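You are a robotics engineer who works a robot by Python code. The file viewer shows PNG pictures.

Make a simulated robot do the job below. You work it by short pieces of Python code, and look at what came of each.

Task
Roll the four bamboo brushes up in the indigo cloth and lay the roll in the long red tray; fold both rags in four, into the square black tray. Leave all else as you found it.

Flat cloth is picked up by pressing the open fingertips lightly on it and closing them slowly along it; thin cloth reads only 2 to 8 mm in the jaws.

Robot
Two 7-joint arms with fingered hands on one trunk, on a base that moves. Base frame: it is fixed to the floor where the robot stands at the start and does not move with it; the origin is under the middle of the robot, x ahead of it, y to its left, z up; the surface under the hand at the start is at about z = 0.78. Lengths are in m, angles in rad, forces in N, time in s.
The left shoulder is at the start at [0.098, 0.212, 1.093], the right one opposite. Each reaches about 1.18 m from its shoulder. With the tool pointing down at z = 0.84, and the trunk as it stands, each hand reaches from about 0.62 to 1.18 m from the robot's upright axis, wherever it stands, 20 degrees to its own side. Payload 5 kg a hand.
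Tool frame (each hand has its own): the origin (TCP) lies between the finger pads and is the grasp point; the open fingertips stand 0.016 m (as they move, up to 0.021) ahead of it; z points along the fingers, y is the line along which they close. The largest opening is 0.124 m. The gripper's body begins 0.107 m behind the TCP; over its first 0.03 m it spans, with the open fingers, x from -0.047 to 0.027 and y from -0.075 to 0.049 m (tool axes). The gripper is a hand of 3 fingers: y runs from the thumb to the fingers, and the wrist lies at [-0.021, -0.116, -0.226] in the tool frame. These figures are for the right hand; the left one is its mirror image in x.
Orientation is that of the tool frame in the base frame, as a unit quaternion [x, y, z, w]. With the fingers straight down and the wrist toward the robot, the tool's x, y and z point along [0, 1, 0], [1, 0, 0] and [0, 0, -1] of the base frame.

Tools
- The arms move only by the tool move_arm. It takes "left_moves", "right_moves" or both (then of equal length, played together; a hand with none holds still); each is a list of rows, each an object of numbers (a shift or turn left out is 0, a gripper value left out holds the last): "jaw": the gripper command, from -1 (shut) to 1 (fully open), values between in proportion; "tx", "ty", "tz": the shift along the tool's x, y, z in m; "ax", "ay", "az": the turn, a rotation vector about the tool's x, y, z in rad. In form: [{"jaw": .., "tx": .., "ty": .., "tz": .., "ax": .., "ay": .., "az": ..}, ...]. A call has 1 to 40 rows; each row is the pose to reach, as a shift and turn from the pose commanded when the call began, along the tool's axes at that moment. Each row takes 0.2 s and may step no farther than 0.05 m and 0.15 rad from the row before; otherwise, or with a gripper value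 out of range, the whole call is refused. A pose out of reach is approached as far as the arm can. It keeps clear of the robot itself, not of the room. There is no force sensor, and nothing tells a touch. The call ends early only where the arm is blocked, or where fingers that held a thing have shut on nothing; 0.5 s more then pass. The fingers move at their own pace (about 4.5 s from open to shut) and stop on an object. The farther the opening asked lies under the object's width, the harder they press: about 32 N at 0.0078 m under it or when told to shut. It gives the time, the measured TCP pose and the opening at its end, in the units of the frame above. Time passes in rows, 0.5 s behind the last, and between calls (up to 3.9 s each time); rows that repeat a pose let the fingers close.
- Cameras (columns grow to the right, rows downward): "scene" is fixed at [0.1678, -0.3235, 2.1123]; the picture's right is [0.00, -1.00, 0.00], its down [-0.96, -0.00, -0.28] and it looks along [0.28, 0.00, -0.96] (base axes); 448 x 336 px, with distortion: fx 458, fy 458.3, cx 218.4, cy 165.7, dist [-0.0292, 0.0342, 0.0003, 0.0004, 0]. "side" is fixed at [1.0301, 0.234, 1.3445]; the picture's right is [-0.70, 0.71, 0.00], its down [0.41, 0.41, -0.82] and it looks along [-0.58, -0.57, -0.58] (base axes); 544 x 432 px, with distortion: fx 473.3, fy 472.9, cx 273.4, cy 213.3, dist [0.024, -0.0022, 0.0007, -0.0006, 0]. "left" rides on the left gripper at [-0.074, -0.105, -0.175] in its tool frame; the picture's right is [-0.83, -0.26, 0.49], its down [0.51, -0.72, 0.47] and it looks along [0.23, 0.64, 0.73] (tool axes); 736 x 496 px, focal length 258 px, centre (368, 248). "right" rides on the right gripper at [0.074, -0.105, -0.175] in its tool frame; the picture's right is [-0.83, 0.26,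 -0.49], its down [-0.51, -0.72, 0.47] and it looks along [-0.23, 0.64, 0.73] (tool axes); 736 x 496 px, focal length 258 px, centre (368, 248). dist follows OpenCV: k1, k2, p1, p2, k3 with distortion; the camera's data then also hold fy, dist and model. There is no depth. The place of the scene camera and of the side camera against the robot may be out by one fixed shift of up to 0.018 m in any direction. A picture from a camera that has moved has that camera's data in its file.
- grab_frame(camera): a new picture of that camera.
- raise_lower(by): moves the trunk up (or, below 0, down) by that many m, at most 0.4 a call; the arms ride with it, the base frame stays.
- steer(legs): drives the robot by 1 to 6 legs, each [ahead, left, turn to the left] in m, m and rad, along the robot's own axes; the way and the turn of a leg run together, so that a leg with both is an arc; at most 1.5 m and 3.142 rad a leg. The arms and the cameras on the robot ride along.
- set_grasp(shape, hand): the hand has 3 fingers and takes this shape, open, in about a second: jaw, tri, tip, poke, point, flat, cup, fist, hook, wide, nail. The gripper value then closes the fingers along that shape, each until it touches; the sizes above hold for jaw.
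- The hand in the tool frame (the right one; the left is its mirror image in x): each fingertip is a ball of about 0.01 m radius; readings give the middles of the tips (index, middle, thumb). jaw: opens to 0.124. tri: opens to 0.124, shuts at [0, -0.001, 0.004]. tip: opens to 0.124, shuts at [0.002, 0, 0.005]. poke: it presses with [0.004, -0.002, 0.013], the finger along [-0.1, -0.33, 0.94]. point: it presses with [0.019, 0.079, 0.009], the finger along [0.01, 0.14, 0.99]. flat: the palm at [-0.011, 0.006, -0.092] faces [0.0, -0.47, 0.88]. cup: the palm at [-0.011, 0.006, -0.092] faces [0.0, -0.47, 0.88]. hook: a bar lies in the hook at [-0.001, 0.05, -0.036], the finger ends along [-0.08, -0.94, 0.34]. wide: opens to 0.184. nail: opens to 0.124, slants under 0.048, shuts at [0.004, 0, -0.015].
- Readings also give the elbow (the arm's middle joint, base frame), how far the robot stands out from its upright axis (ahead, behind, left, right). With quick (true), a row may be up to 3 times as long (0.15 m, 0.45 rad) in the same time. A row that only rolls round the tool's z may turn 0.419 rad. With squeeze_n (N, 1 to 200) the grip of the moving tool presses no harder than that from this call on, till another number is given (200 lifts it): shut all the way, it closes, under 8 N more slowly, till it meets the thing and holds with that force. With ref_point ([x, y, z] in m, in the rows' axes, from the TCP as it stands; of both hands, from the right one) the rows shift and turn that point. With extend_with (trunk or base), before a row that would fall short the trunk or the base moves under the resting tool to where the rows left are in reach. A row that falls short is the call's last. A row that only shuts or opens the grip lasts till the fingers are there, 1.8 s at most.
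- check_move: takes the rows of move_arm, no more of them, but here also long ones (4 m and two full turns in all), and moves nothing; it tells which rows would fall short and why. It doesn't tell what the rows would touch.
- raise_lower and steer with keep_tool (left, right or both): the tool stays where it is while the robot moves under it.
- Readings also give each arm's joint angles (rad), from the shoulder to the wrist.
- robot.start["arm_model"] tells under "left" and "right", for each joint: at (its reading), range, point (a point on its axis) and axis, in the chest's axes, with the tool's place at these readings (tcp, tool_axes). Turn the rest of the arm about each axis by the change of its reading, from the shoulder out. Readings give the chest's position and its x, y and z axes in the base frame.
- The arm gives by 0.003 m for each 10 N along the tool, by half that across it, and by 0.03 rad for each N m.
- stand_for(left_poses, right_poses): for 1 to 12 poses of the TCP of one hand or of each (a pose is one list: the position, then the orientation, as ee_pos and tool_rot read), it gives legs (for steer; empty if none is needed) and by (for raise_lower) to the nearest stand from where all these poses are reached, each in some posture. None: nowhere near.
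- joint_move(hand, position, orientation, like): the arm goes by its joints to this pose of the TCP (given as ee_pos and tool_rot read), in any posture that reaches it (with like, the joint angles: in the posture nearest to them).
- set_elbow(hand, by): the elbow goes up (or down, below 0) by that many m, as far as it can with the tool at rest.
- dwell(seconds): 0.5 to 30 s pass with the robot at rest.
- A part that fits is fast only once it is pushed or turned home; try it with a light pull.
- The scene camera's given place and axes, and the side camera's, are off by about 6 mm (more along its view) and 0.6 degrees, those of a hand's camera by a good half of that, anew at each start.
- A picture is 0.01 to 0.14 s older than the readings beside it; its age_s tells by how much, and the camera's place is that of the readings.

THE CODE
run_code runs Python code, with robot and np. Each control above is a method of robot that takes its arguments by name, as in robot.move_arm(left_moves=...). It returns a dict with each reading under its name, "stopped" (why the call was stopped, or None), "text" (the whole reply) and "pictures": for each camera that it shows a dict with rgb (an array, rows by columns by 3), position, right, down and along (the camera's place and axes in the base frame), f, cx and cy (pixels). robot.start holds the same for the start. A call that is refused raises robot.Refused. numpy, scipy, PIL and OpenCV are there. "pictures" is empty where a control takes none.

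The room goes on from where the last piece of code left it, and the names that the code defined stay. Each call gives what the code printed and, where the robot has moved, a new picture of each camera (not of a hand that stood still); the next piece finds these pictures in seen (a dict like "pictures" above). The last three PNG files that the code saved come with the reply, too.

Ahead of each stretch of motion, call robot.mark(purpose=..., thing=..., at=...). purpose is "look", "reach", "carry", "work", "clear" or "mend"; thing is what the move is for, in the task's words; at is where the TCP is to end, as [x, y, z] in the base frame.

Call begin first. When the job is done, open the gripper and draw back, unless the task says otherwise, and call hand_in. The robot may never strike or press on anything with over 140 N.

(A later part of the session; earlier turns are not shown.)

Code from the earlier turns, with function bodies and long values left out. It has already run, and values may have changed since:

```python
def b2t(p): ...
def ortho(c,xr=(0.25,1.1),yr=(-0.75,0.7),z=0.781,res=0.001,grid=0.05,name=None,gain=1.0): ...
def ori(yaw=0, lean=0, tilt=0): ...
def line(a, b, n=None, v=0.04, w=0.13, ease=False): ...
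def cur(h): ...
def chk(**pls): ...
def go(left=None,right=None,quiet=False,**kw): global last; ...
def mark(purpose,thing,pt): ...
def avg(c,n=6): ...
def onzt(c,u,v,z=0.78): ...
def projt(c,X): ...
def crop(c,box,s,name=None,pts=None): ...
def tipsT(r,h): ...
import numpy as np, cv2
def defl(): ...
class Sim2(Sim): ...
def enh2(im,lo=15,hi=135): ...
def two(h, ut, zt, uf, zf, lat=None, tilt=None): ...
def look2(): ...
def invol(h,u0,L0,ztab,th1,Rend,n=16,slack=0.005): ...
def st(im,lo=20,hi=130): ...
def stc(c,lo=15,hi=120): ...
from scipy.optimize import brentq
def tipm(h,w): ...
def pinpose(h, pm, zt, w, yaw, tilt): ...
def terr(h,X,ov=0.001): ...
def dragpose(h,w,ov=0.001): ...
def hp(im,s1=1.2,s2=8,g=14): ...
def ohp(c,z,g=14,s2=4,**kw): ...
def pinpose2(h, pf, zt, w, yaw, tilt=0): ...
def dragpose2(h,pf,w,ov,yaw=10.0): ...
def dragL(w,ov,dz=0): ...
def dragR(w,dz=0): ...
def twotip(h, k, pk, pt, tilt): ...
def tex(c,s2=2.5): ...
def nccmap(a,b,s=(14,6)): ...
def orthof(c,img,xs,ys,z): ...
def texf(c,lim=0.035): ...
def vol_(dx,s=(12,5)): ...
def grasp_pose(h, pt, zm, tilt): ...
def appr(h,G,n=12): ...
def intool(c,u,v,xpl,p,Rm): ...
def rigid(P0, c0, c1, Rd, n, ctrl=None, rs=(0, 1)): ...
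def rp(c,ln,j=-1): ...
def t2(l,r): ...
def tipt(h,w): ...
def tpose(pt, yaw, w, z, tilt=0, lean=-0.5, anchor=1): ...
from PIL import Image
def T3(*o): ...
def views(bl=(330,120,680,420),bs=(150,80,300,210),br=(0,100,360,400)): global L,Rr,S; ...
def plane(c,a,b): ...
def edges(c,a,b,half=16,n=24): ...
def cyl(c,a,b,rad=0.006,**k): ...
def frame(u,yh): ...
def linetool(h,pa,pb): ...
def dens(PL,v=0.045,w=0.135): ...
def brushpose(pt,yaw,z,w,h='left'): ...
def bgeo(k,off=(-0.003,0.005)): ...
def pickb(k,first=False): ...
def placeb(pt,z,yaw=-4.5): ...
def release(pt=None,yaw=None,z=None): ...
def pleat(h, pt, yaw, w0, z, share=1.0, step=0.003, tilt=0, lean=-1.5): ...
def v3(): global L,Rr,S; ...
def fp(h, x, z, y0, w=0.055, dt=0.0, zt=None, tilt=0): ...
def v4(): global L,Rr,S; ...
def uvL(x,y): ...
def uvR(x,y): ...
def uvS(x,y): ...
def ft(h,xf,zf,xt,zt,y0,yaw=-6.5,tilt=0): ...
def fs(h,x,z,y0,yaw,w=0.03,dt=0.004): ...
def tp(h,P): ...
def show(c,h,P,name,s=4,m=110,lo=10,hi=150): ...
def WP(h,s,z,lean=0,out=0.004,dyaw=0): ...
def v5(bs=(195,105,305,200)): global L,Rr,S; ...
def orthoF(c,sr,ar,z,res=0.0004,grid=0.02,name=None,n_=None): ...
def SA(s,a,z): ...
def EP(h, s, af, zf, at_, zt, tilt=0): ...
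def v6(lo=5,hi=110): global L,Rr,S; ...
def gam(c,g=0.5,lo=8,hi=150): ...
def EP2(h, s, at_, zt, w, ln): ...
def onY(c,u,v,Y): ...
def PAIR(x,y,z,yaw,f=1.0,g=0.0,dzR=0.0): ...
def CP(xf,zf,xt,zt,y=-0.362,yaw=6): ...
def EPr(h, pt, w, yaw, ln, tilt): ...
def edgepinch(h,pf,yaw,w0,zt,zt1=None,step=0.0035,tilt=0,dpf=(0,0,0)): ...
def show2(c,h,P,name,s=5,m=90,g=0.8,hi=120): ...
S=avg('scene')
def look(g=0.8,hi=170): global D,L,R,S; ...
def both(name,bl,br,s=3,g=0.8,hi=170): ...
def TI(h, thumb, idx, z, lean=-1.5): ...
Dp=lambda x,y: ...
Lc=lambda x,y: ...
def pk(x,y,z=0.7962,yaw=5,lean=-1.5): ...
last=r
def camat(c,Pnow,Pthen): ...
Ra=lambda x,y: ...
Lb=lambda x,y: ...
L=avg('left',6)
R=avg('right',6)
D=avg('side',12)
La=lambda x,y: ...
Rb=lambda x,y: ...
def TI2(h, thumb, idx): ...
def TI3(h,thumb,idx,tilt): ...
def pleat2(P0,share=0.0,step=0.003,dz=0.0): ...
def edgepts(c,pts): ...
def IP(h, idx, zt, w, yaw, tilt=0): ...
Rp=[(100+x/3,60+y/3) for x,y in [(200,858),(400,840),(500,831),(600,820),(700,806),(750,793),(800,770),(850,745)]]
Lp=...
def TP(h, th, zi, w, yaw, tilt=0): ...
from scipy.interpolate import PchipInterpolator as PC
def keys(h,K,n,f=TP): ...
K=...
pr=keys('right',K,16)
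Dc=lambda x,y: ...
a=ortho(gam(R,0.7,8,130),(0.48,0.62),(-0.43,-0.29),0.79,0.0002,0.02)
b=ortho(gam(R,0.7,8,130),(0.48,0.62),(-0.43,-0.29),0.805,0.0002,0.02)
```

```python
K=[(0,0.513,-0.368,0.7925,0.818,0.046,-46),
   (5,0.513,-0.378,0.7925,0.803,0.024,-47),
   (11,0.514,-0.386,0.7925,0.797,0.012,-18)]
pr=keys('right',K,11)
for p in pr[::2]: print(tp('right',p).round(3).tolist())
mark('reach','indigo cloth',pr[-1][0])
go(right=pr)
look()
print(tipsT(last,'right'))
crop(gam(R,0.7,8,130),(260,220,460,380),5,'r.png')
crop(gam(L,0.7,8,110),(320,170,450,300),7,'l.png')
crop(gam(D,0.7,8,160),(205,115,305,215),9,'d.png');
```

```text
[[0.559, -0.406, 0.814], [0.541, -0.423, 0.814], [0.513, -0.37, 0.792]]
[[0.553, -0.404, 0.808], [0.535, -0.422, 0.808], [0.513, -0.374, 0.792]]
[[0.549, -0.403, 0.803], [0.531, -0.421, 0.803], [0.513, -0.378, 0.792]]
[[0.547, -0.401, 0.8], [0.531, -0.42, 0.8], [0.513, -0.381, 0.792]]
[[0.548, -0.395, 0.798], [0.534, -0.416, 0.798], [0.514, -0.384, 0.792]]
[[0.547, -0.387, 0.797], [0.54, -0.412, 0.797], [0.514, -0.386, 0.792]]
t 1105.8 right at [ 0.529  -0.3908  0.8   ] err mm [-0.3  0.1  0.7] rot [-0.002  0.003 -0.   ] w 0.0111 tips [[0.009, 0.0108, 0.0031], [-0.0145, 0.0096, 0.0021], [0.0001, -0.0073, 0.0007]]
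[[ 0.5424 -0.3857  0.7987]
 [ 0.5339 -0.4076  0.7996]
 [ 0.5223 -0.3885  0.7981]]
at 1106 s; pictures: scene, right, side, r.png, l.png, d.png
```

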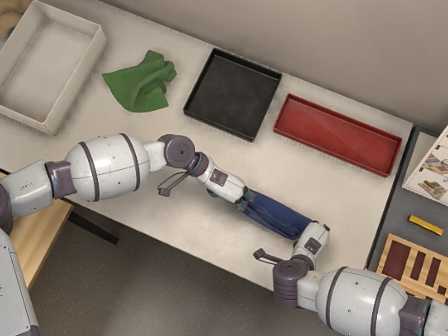

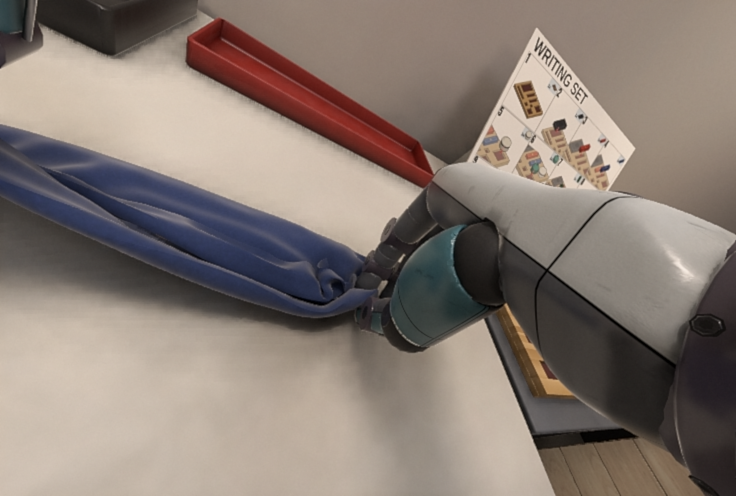

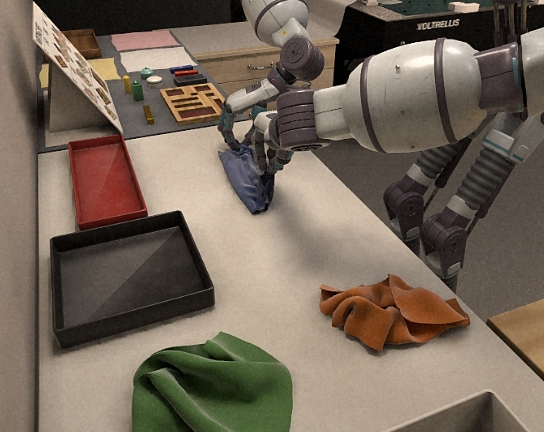

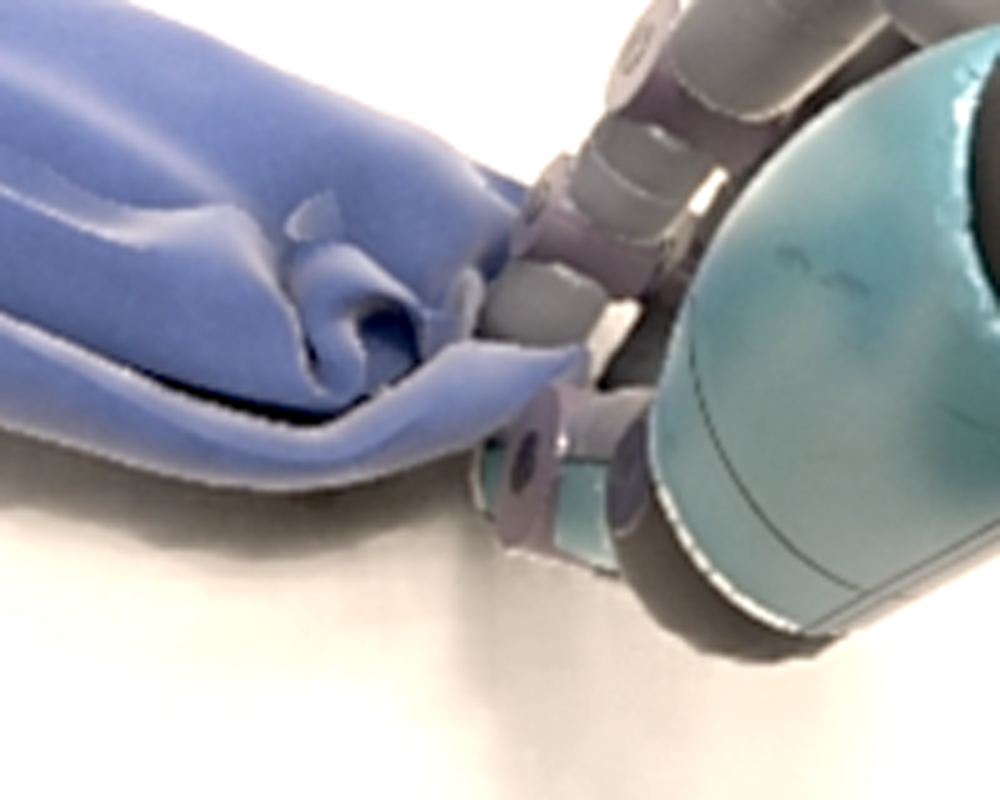

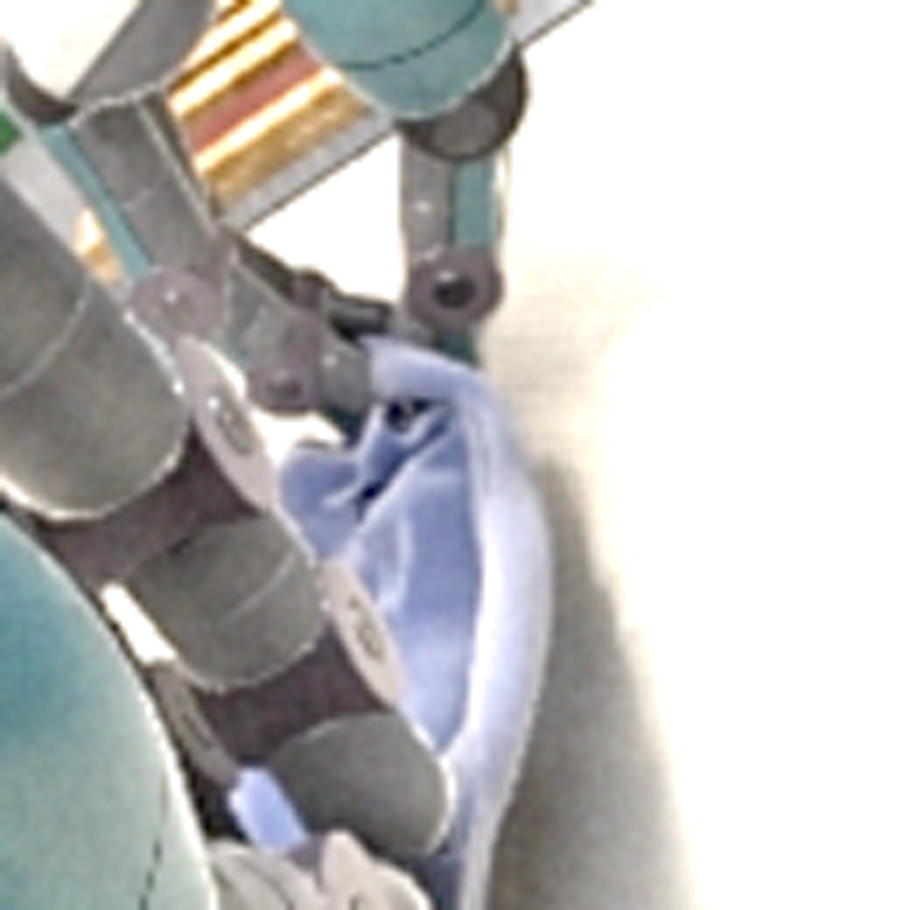

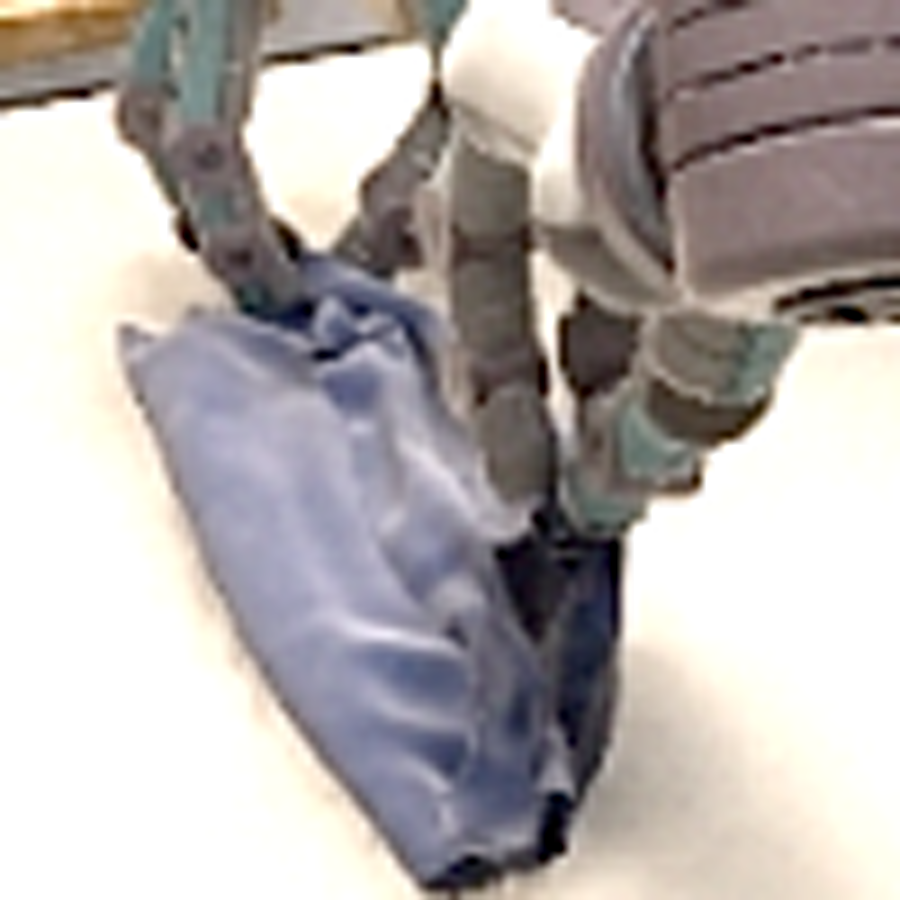

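```python
c=cur('right')
go(right=[(c[0],c[1],-1)]*3,squeeze_n=25)
c=cur('right');cl=cur('left')
P5=(np.array([0.532,-0.390,0.838]),ori(-10,0,0),-1)
P6=(np.array([0.538,-0.170,0.856]),ori(-89,-6,0),-1)
mark('work','indigo cloth',P5[0])
go(right=line(c,P5,n=9,ease=True),left=line(cl,P6,n=9,ease=True))
look()
crop(gam(R,0.7,8,130),(0,100,450,420),3,'r.png')
crop(gam(L,0.7,8,110),(270,150,470,450),4,'l.png')
crop(gam(D,0.7,8,160),(205,120,305,220),9,'d.png');
```

```text
t 1107.8 right at [ 0.5291 -0.3907  0.8   ] err mm [-0.2  0.3  0.7] rot [-0.002  0.003 -0.   ] w 0.0016 tips [[0.0078, 0.0094, 0.0036], [-0.0145, 0.0045, 0.002], [-0.0009, -0.0057, 0.0005]]
t 1110.2 left at [ 0.5377 -0.1697  0.856 ] err mm [-0.3  0.3  0. ] rot [ 0.001 -0.     0.002] w 0.0036 tips [[-0.0086, 0.0122, 0.004], [0.0149, 0.0089, 0.003], [-0.001, -0.0049, 0.0018]]
t 1110.2 right at [ 0.5321 -0.3897  0.8385] err mm [0.1 0.3 0.5] rot [-0.002  0.004 -0.002] w 0.001 tips [[0.0078, 0.0094, 0.0036], [-0.0145, 0.0045, 0.002], [-0.0025, -0.0056, 0.0007]]
at 1113 s; pictures: scene, right, left, side, r.png, l.png, d.png
```

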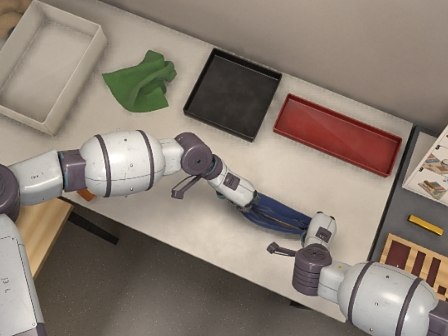

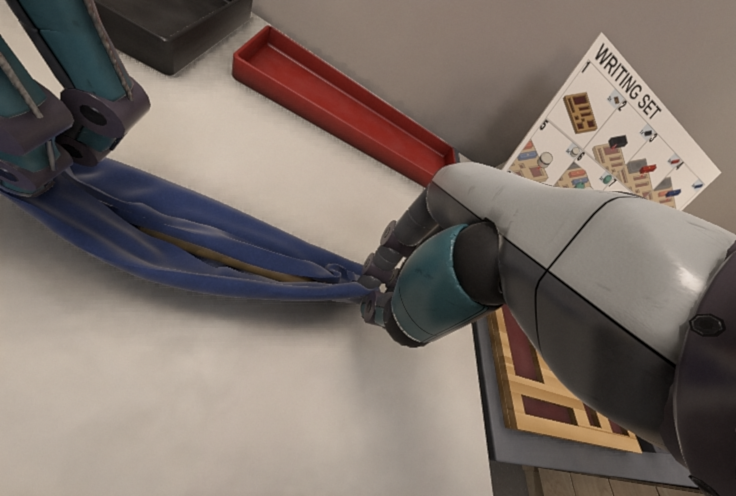

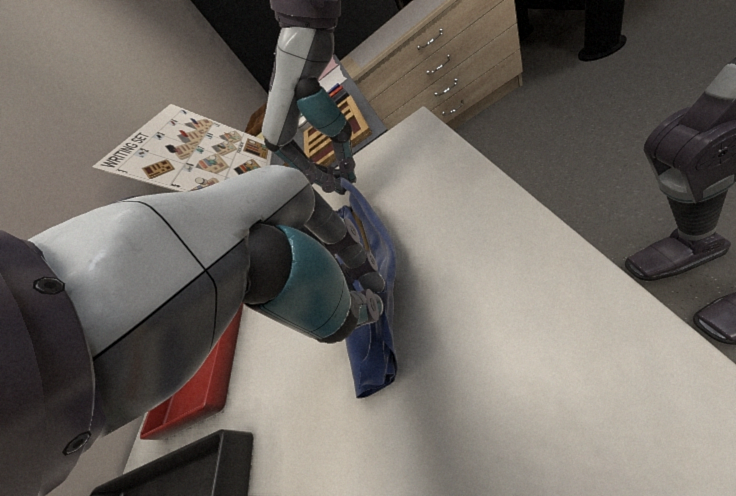

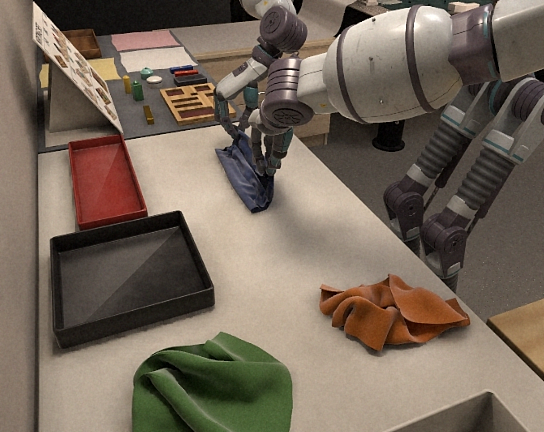

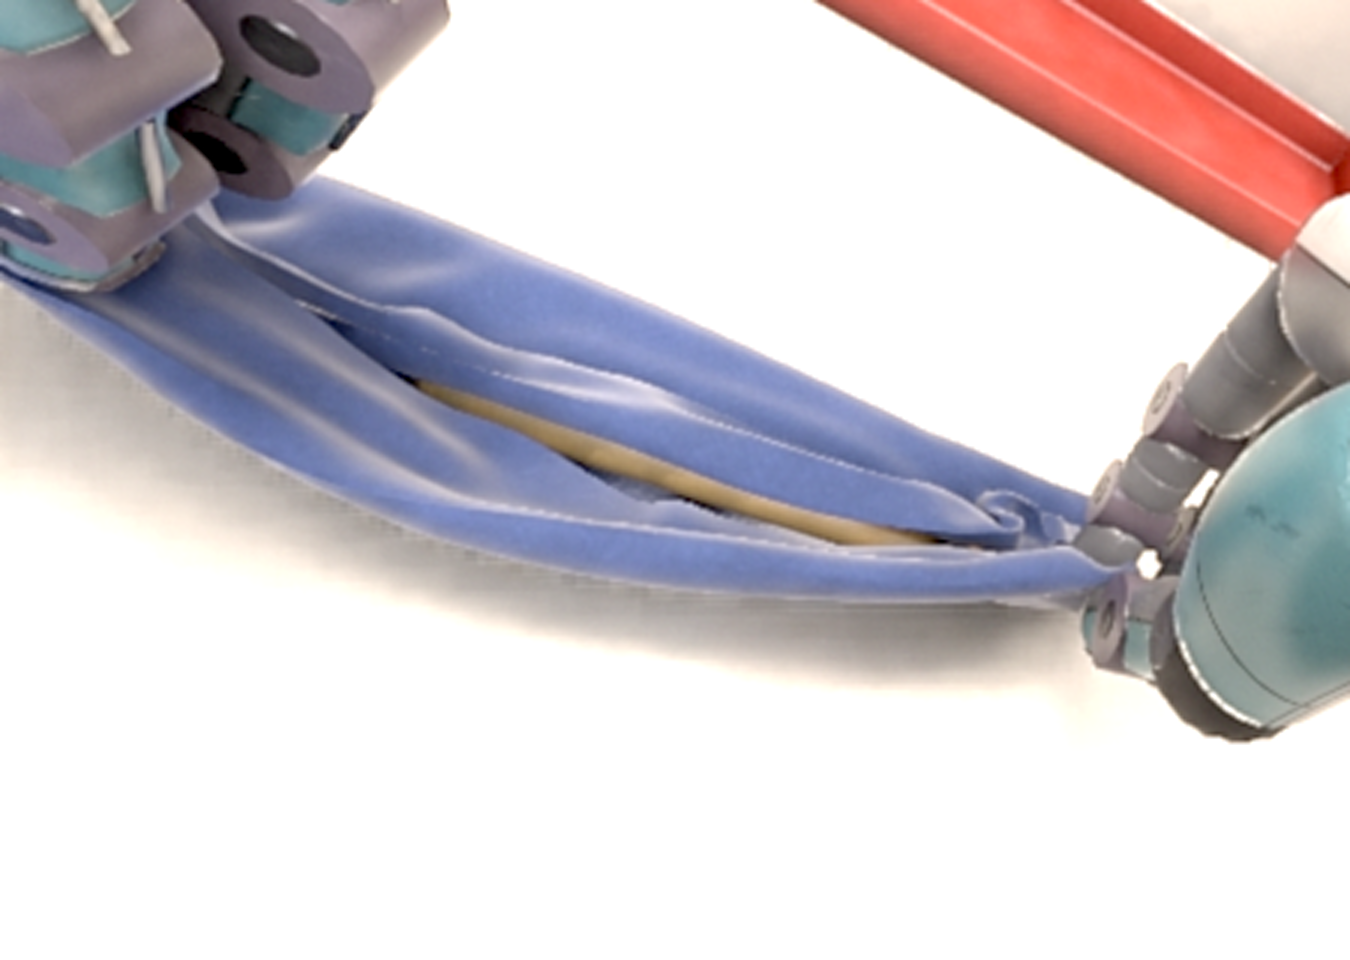

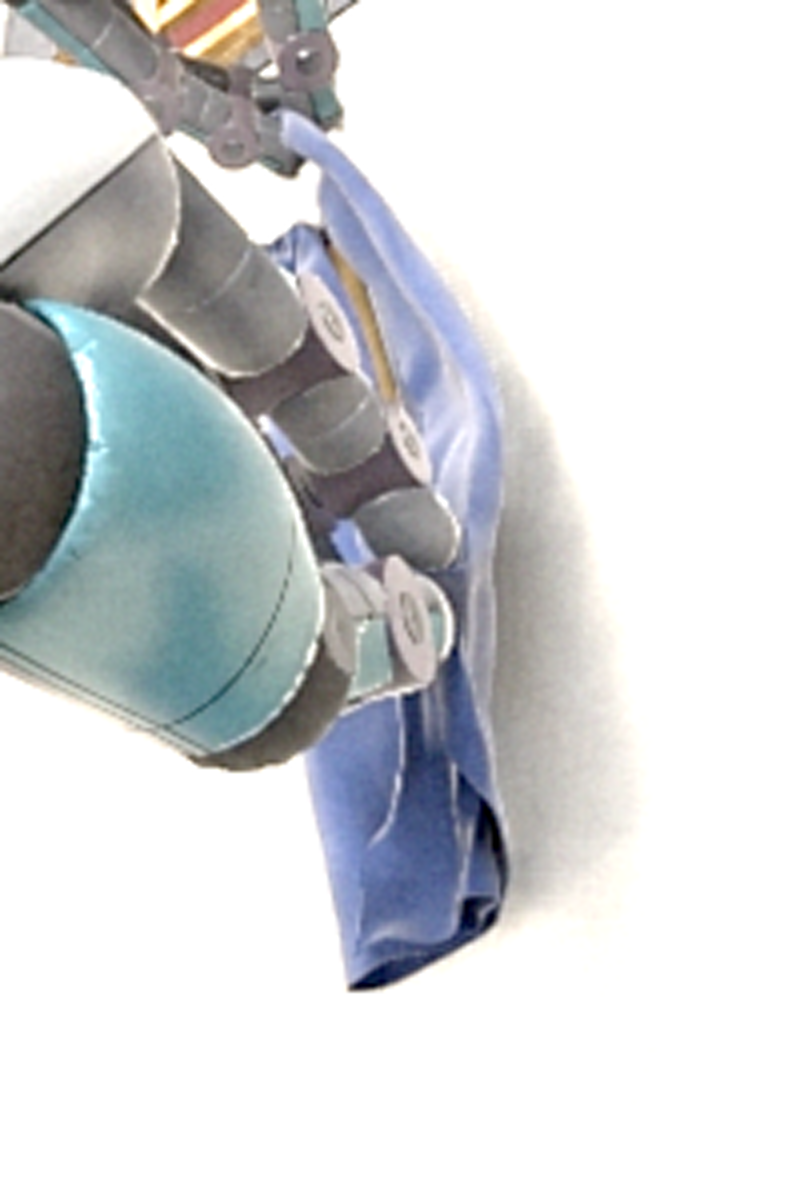

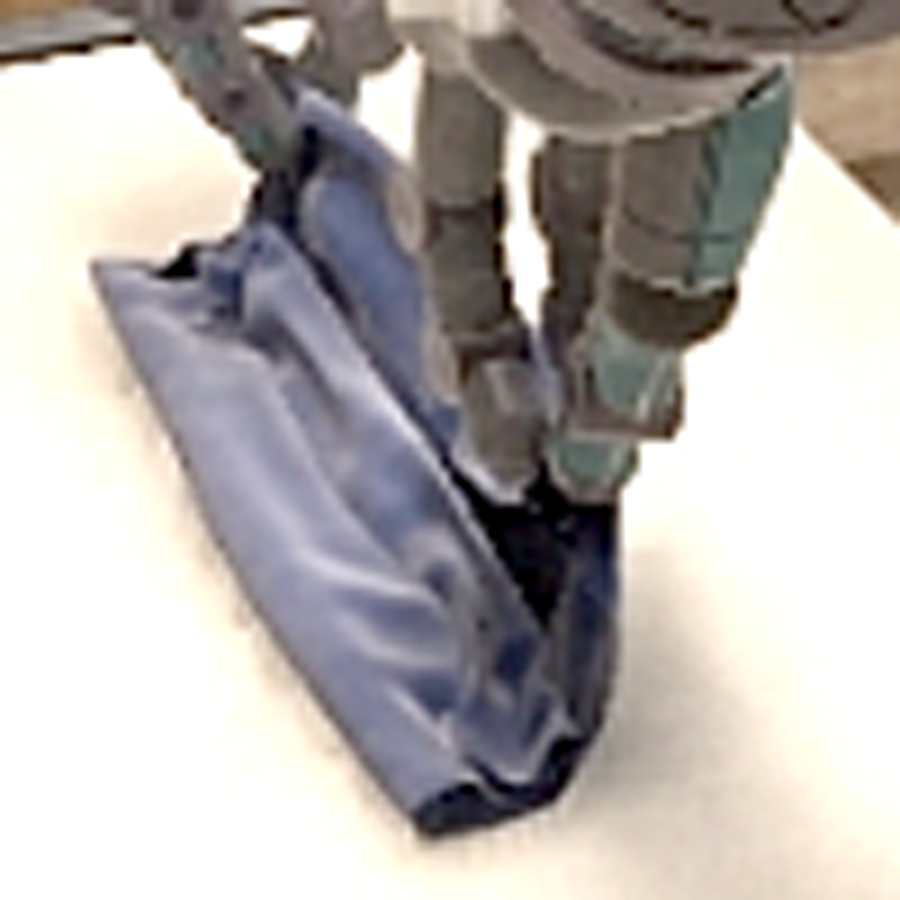

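```python
ortho(gam(S,0.7,8,200),(0.46,0.66),(-0.45,-0.11),0.795,0.0003,0.02,'s.png')
ortho(gam(R,0.7,8,130),(0.48,0.64),(-0.43,-0.12),0.800,0.00025,0.02,'r.png')
# brush line from the right and left cameras
def plane(c,p1,p2):
    o=b2t(c['position']);a=onzt(c,*p1,0.79)-o;b=onzt(c,*p2,0.79)-o;n=np.cross(a,b);return o,n/np.linalg.norm(n)
def line3(A,B,ys):
    out=[]
    for y in ys:
        M=np.array([A[1],B[1],[0,1,0]]);out.append(np.linalg.solve(M,[A[1]@A[0],B[1]@B[0],y]))
    return np.array(out).round(4)
print('brush',line3(plane(R,(430/3,100+388/3),(900/3,100+540/3)),plane(L,(270+337/4,150+255/4),(270+390/4,150+395/4)),[-0.23,-0.35]))
Dc=lambda x,y:(205+x/9-2,120+y/9)
print('Bfold',line3(plane(R,(500/3,100+395/3),(900/3,100+515/3)),plane(D,Dc(290,245),Dc(530,590)),[-0.2,-0.35]))
print('Bhem',line3(plane(R,(500/3,100+350/3),(850/3,100+470/3)),plane(D,Dc(260,370),Dc(440,570)),[-0.2,-0.35]))
print('far',line3(plane(R,(400/3,100+210/3),(900/3,100+420/3)),plane(D,Dc(140,360),Dc(330,700)),[-0.2,-0.35]))
print('Ahem',T3((R,600/3,100+480/3),(L,270+400/4,150+380/4)))
print(tipsT(last,'left'),tipsT(last,'right'))
Image.fromarray(gam(avg('side',12),0.55,5,140)['rgb'][170:220,235:290]).resize((1100,1000),Image.BICUBIC).save('d.png')
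```

```text
brush [[ 0.5291 -0.23    0.8347]
 [ 0.5453 -0.35    0.8065]]
Bfold [[ 0.5485 -0.2     0.8004]
 [ 0.5519 -0.35    0.8097]]
Bhem [[ 0.563  -0.2     0.7979]
 [ 0.5714 -0.35    0.7898]]
far [[ 0.6015 -0.2     0.7851]
 [ 0.5974 -0.35    0.7861]]
Ahem (array([ 0.5297, -0.2618,  0.8198]), [0.0015, 0.0015])
[[ 0.5294 -0.1824  0.8533]
 [ 0.5528 -0.1785  0.8539]
 [ 0.5366 -0.165   0.8537]] [[ 0.5428 -0.3837  0.8348]
 [ 0.534  -0.4048  0.8365]
 [ 0.5262 -0.3912  0.8378]]
at 1119 s; pictures: s.png, r.png, d.png
```

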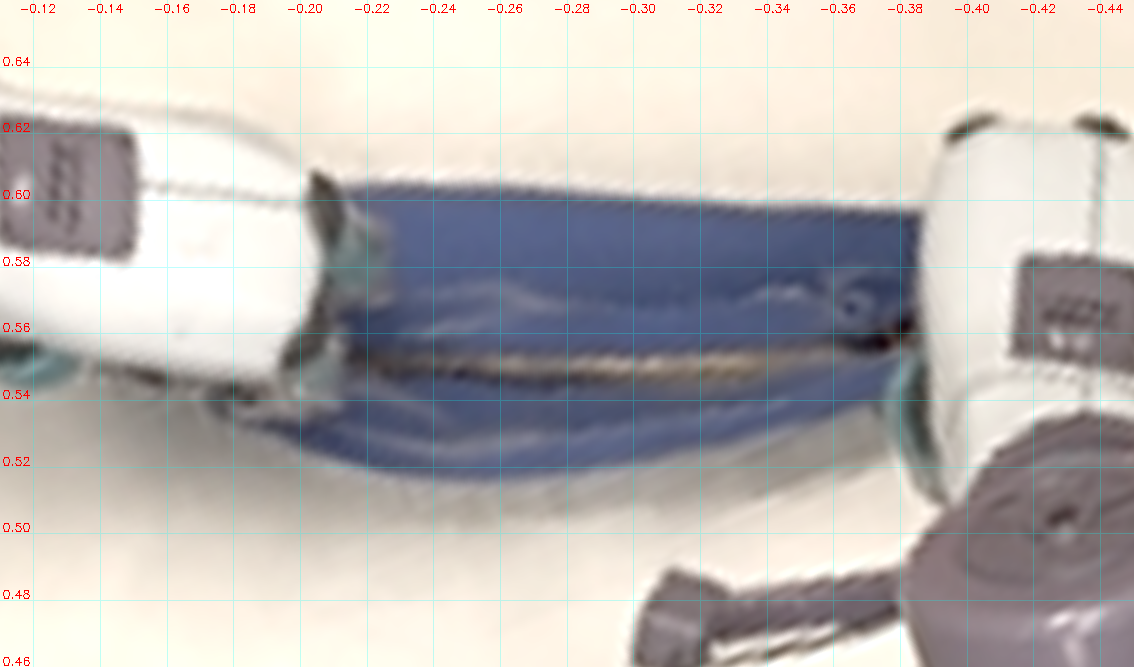

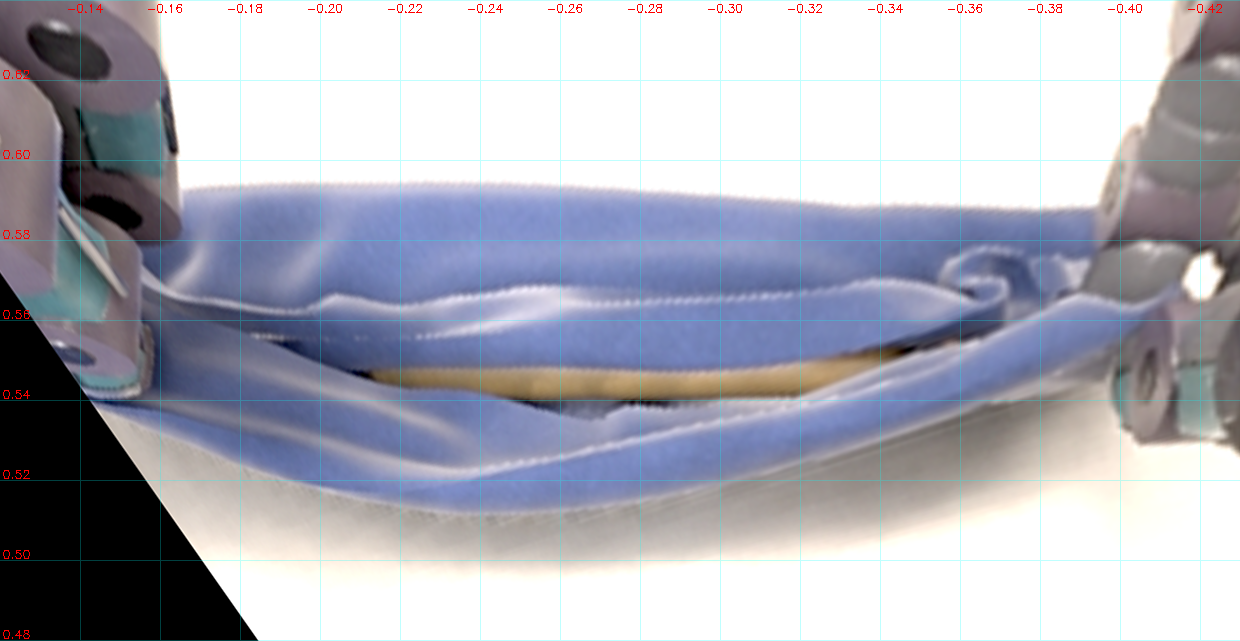

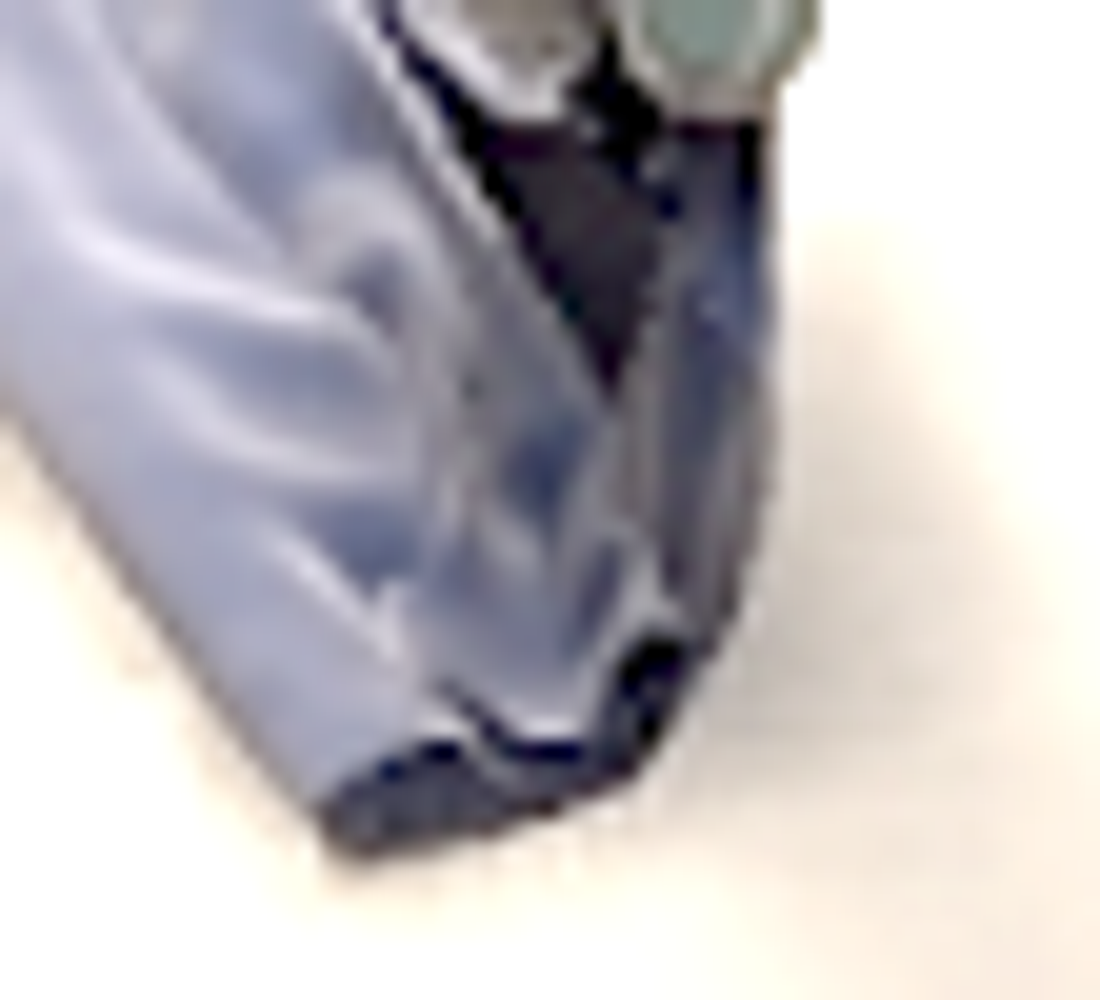

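```python
c=cur('right');cl=cur('left')
P5=(np.array([0.540,-0.393,0.858]),ori(-10,-6,0),-1)
P6=(np.array([0.546,-0.166,0.870]),ori(-89,-6,-6),-1)
mark('work','indigo cloth',P5[0])
go(right=line(c,P5,n=8,ease=True),left=line(cl,P6,n=8,ease=True))
look()
crop(gam(R,0.7,8,130),(0,100,450,420),3,'r.png')
crop(gam(L,0.7,8,110),(270,150,470,450),4,'l.png')
crop(gam(D,0.7,8,160),(200,115,305,220),9,'d.png');
```

```text
t 1121.1 left at [ 0.5458 -0.1663  0.8695] err mm [-0.2 -0.3 -0.5] rot [-0.003  0.001 -0.002] w 0.0036 tips [[-0.0086, 0.0122, 0.004], [0.0149, 0.0089, 0.003], [-0.001, -0.0049, 0.0018]]
t 1121.1 right at [ 0.54   -0.3924  0.8577] err mm [-0.   0.6 -0.3] rot [-0.003  0.005 -0.003] w 0.0009 tips [[0.0078, 0.0094, 0.0036], [-0.0145, 0.0045, 0.002], [-0.0025, -0.0056, 0.0007]]
at 1124 s; pictures: scene, right, left, side, r.png, l.png, d.png
```

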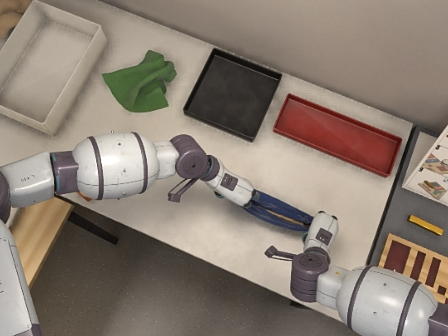

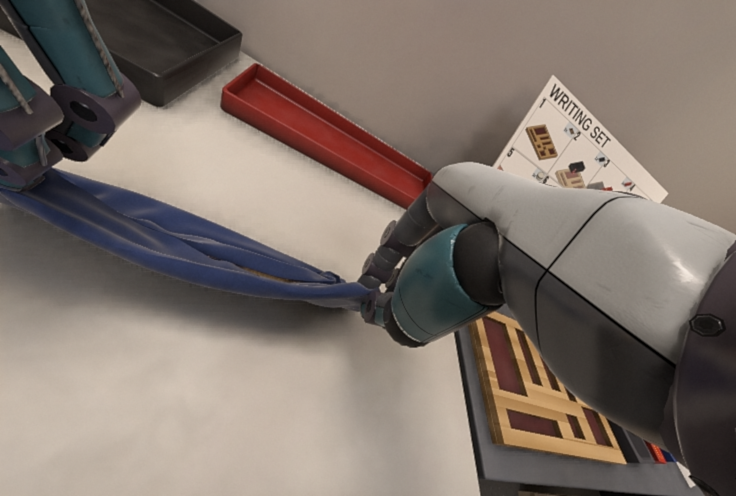

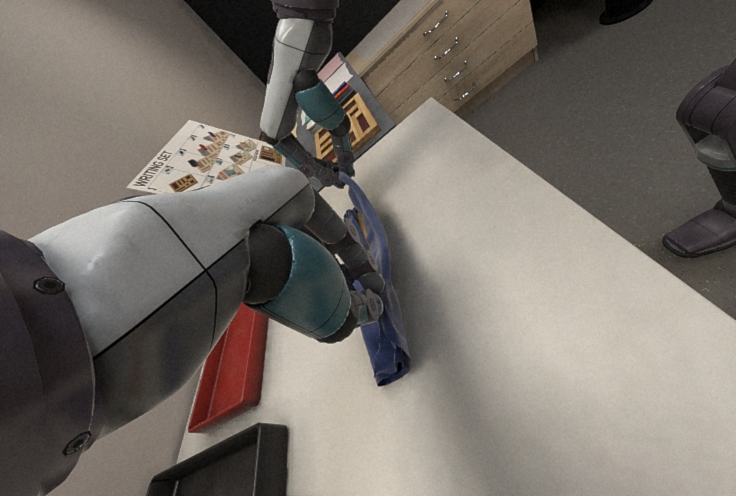

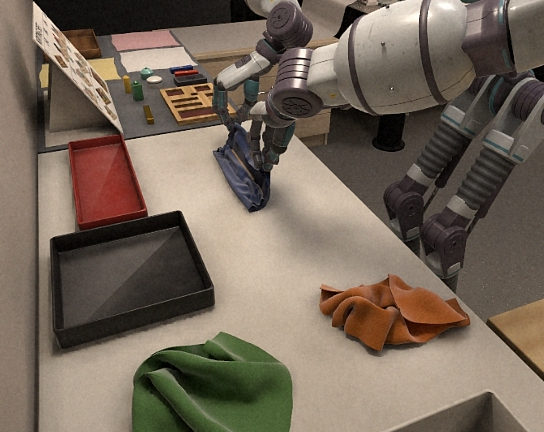

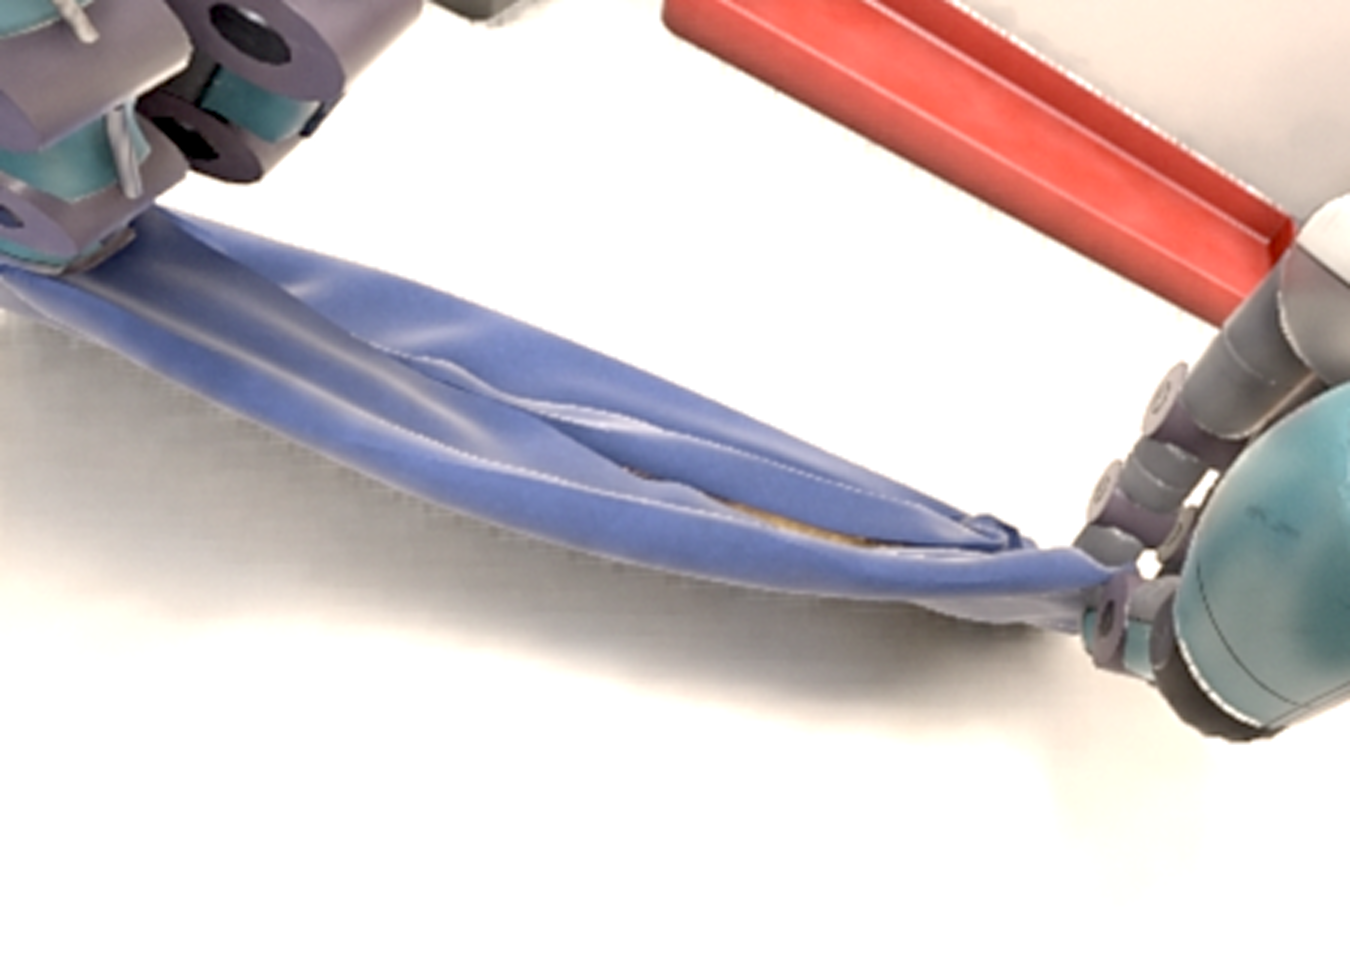

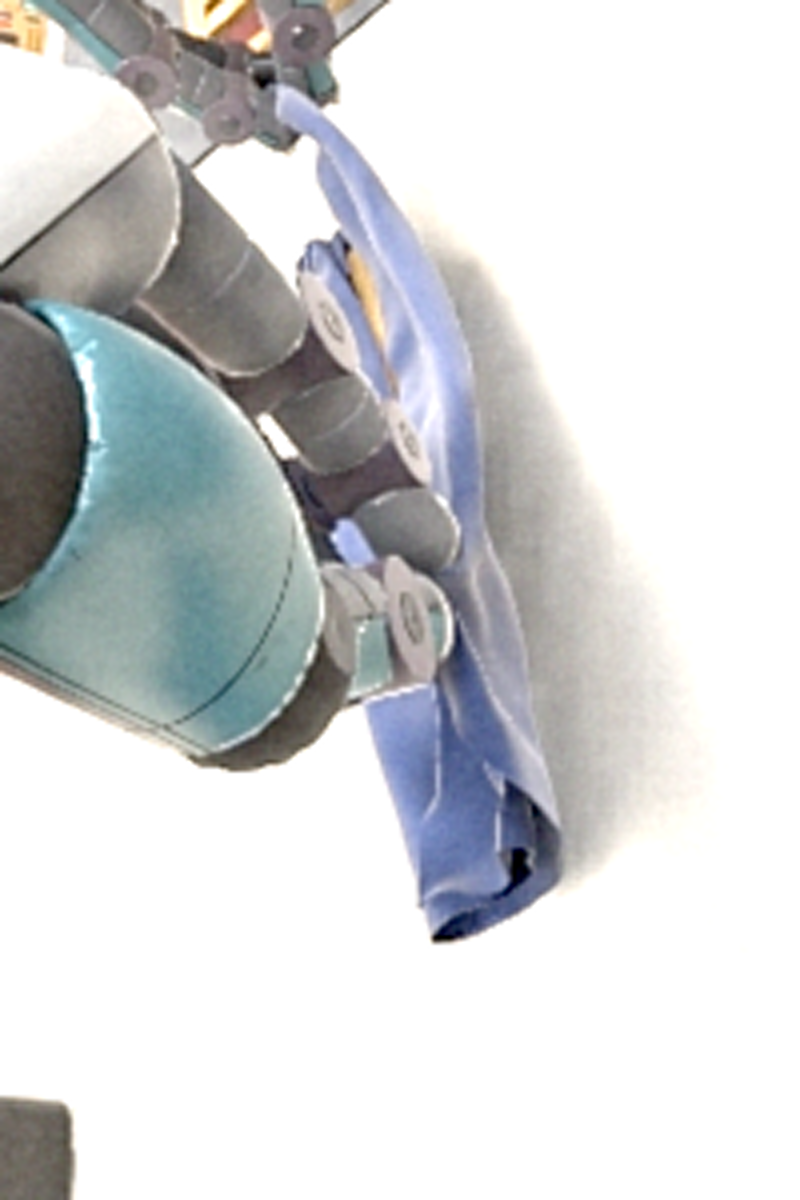

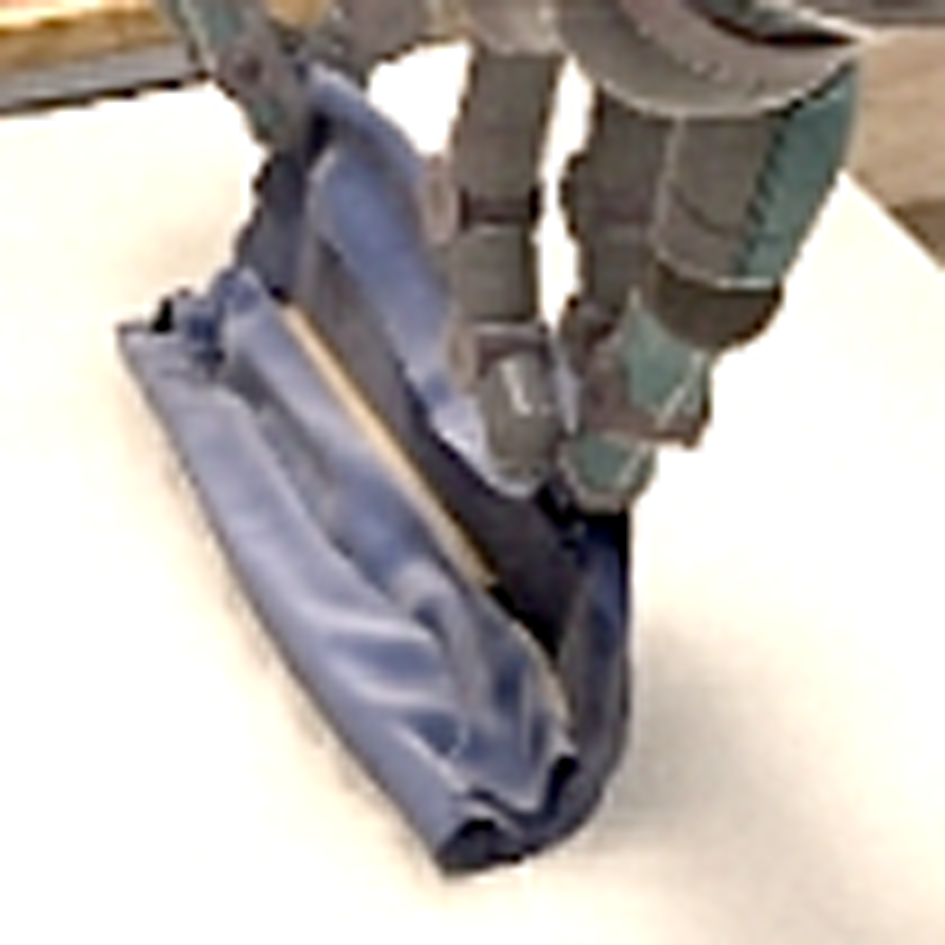

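```python
Dc=lambda x,y:(200+x/9-2,115+y/9)
print('brush R/D',line3(plane(R,(730/3,100+503/3),(870/3,100+540/3)),plane(D,Dc(290,318),Dc(490,575)),[-0.2,-0.28,-0.35]))
print('Bhem',line3(plane(R,(560/3,100+402/3),(900/3,100+498/3)),plane(D,Dc(250,400),Dc(390,590)),[-0.2,-0.35]))
print('far',line3(plane(R,(400/3,100+280/3),(900/3,100+487/3)),plane(D,Dc(150,400),Dc(380,770)),[-0.2,-0.35]))
print('far corner L',T3((L,270+433/4,150+940/4),(D,*Dc(443,868))))
print('B fold corner L',T3((L,270+525/4,150+850/4),(D,*Dc(572,760))))
print('A hem mid',T3((R,665/3,100+478/3),(D,*Dc(420,400))))
ortho(gam(S,0.7,8,200),(0.46,0.66),(-0.45,-0.11),0.805,0.0003,0.02,'s.png')
ortho(gam(R,0.7,8,130),(0.48,0.64),(-0.43,-0.12),0.805,0.00025,0.02,'r.png');
```

```text
brush R/D [[ 0.5568 -0.2     0.7996]
 [ 0.5617 -0.28    0.8035]
 [ 0.566  -0.35    0.8069]]
Bhem [[ 0.5784 -0.2     0.7933]
 [ 0.588  -0.35    0.8017]]
far [[ 0.6057 -0.2     0.7884]
 [ 0.6038 -0.35    0.7836]]
far corner L (array([ 0.6028, -0.1338,  0.7838]), [0.0007, 0.0007])
B fold corner L (array([ 0.5662, -0.1401,  0.7984]), [0.0036, 0.0036])
A hem mid (array([ 0.5556, -0.2765,  0.822 ]), [0.0031, 0.0031])
at 1124 s; pictures: s.png, r.png
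```

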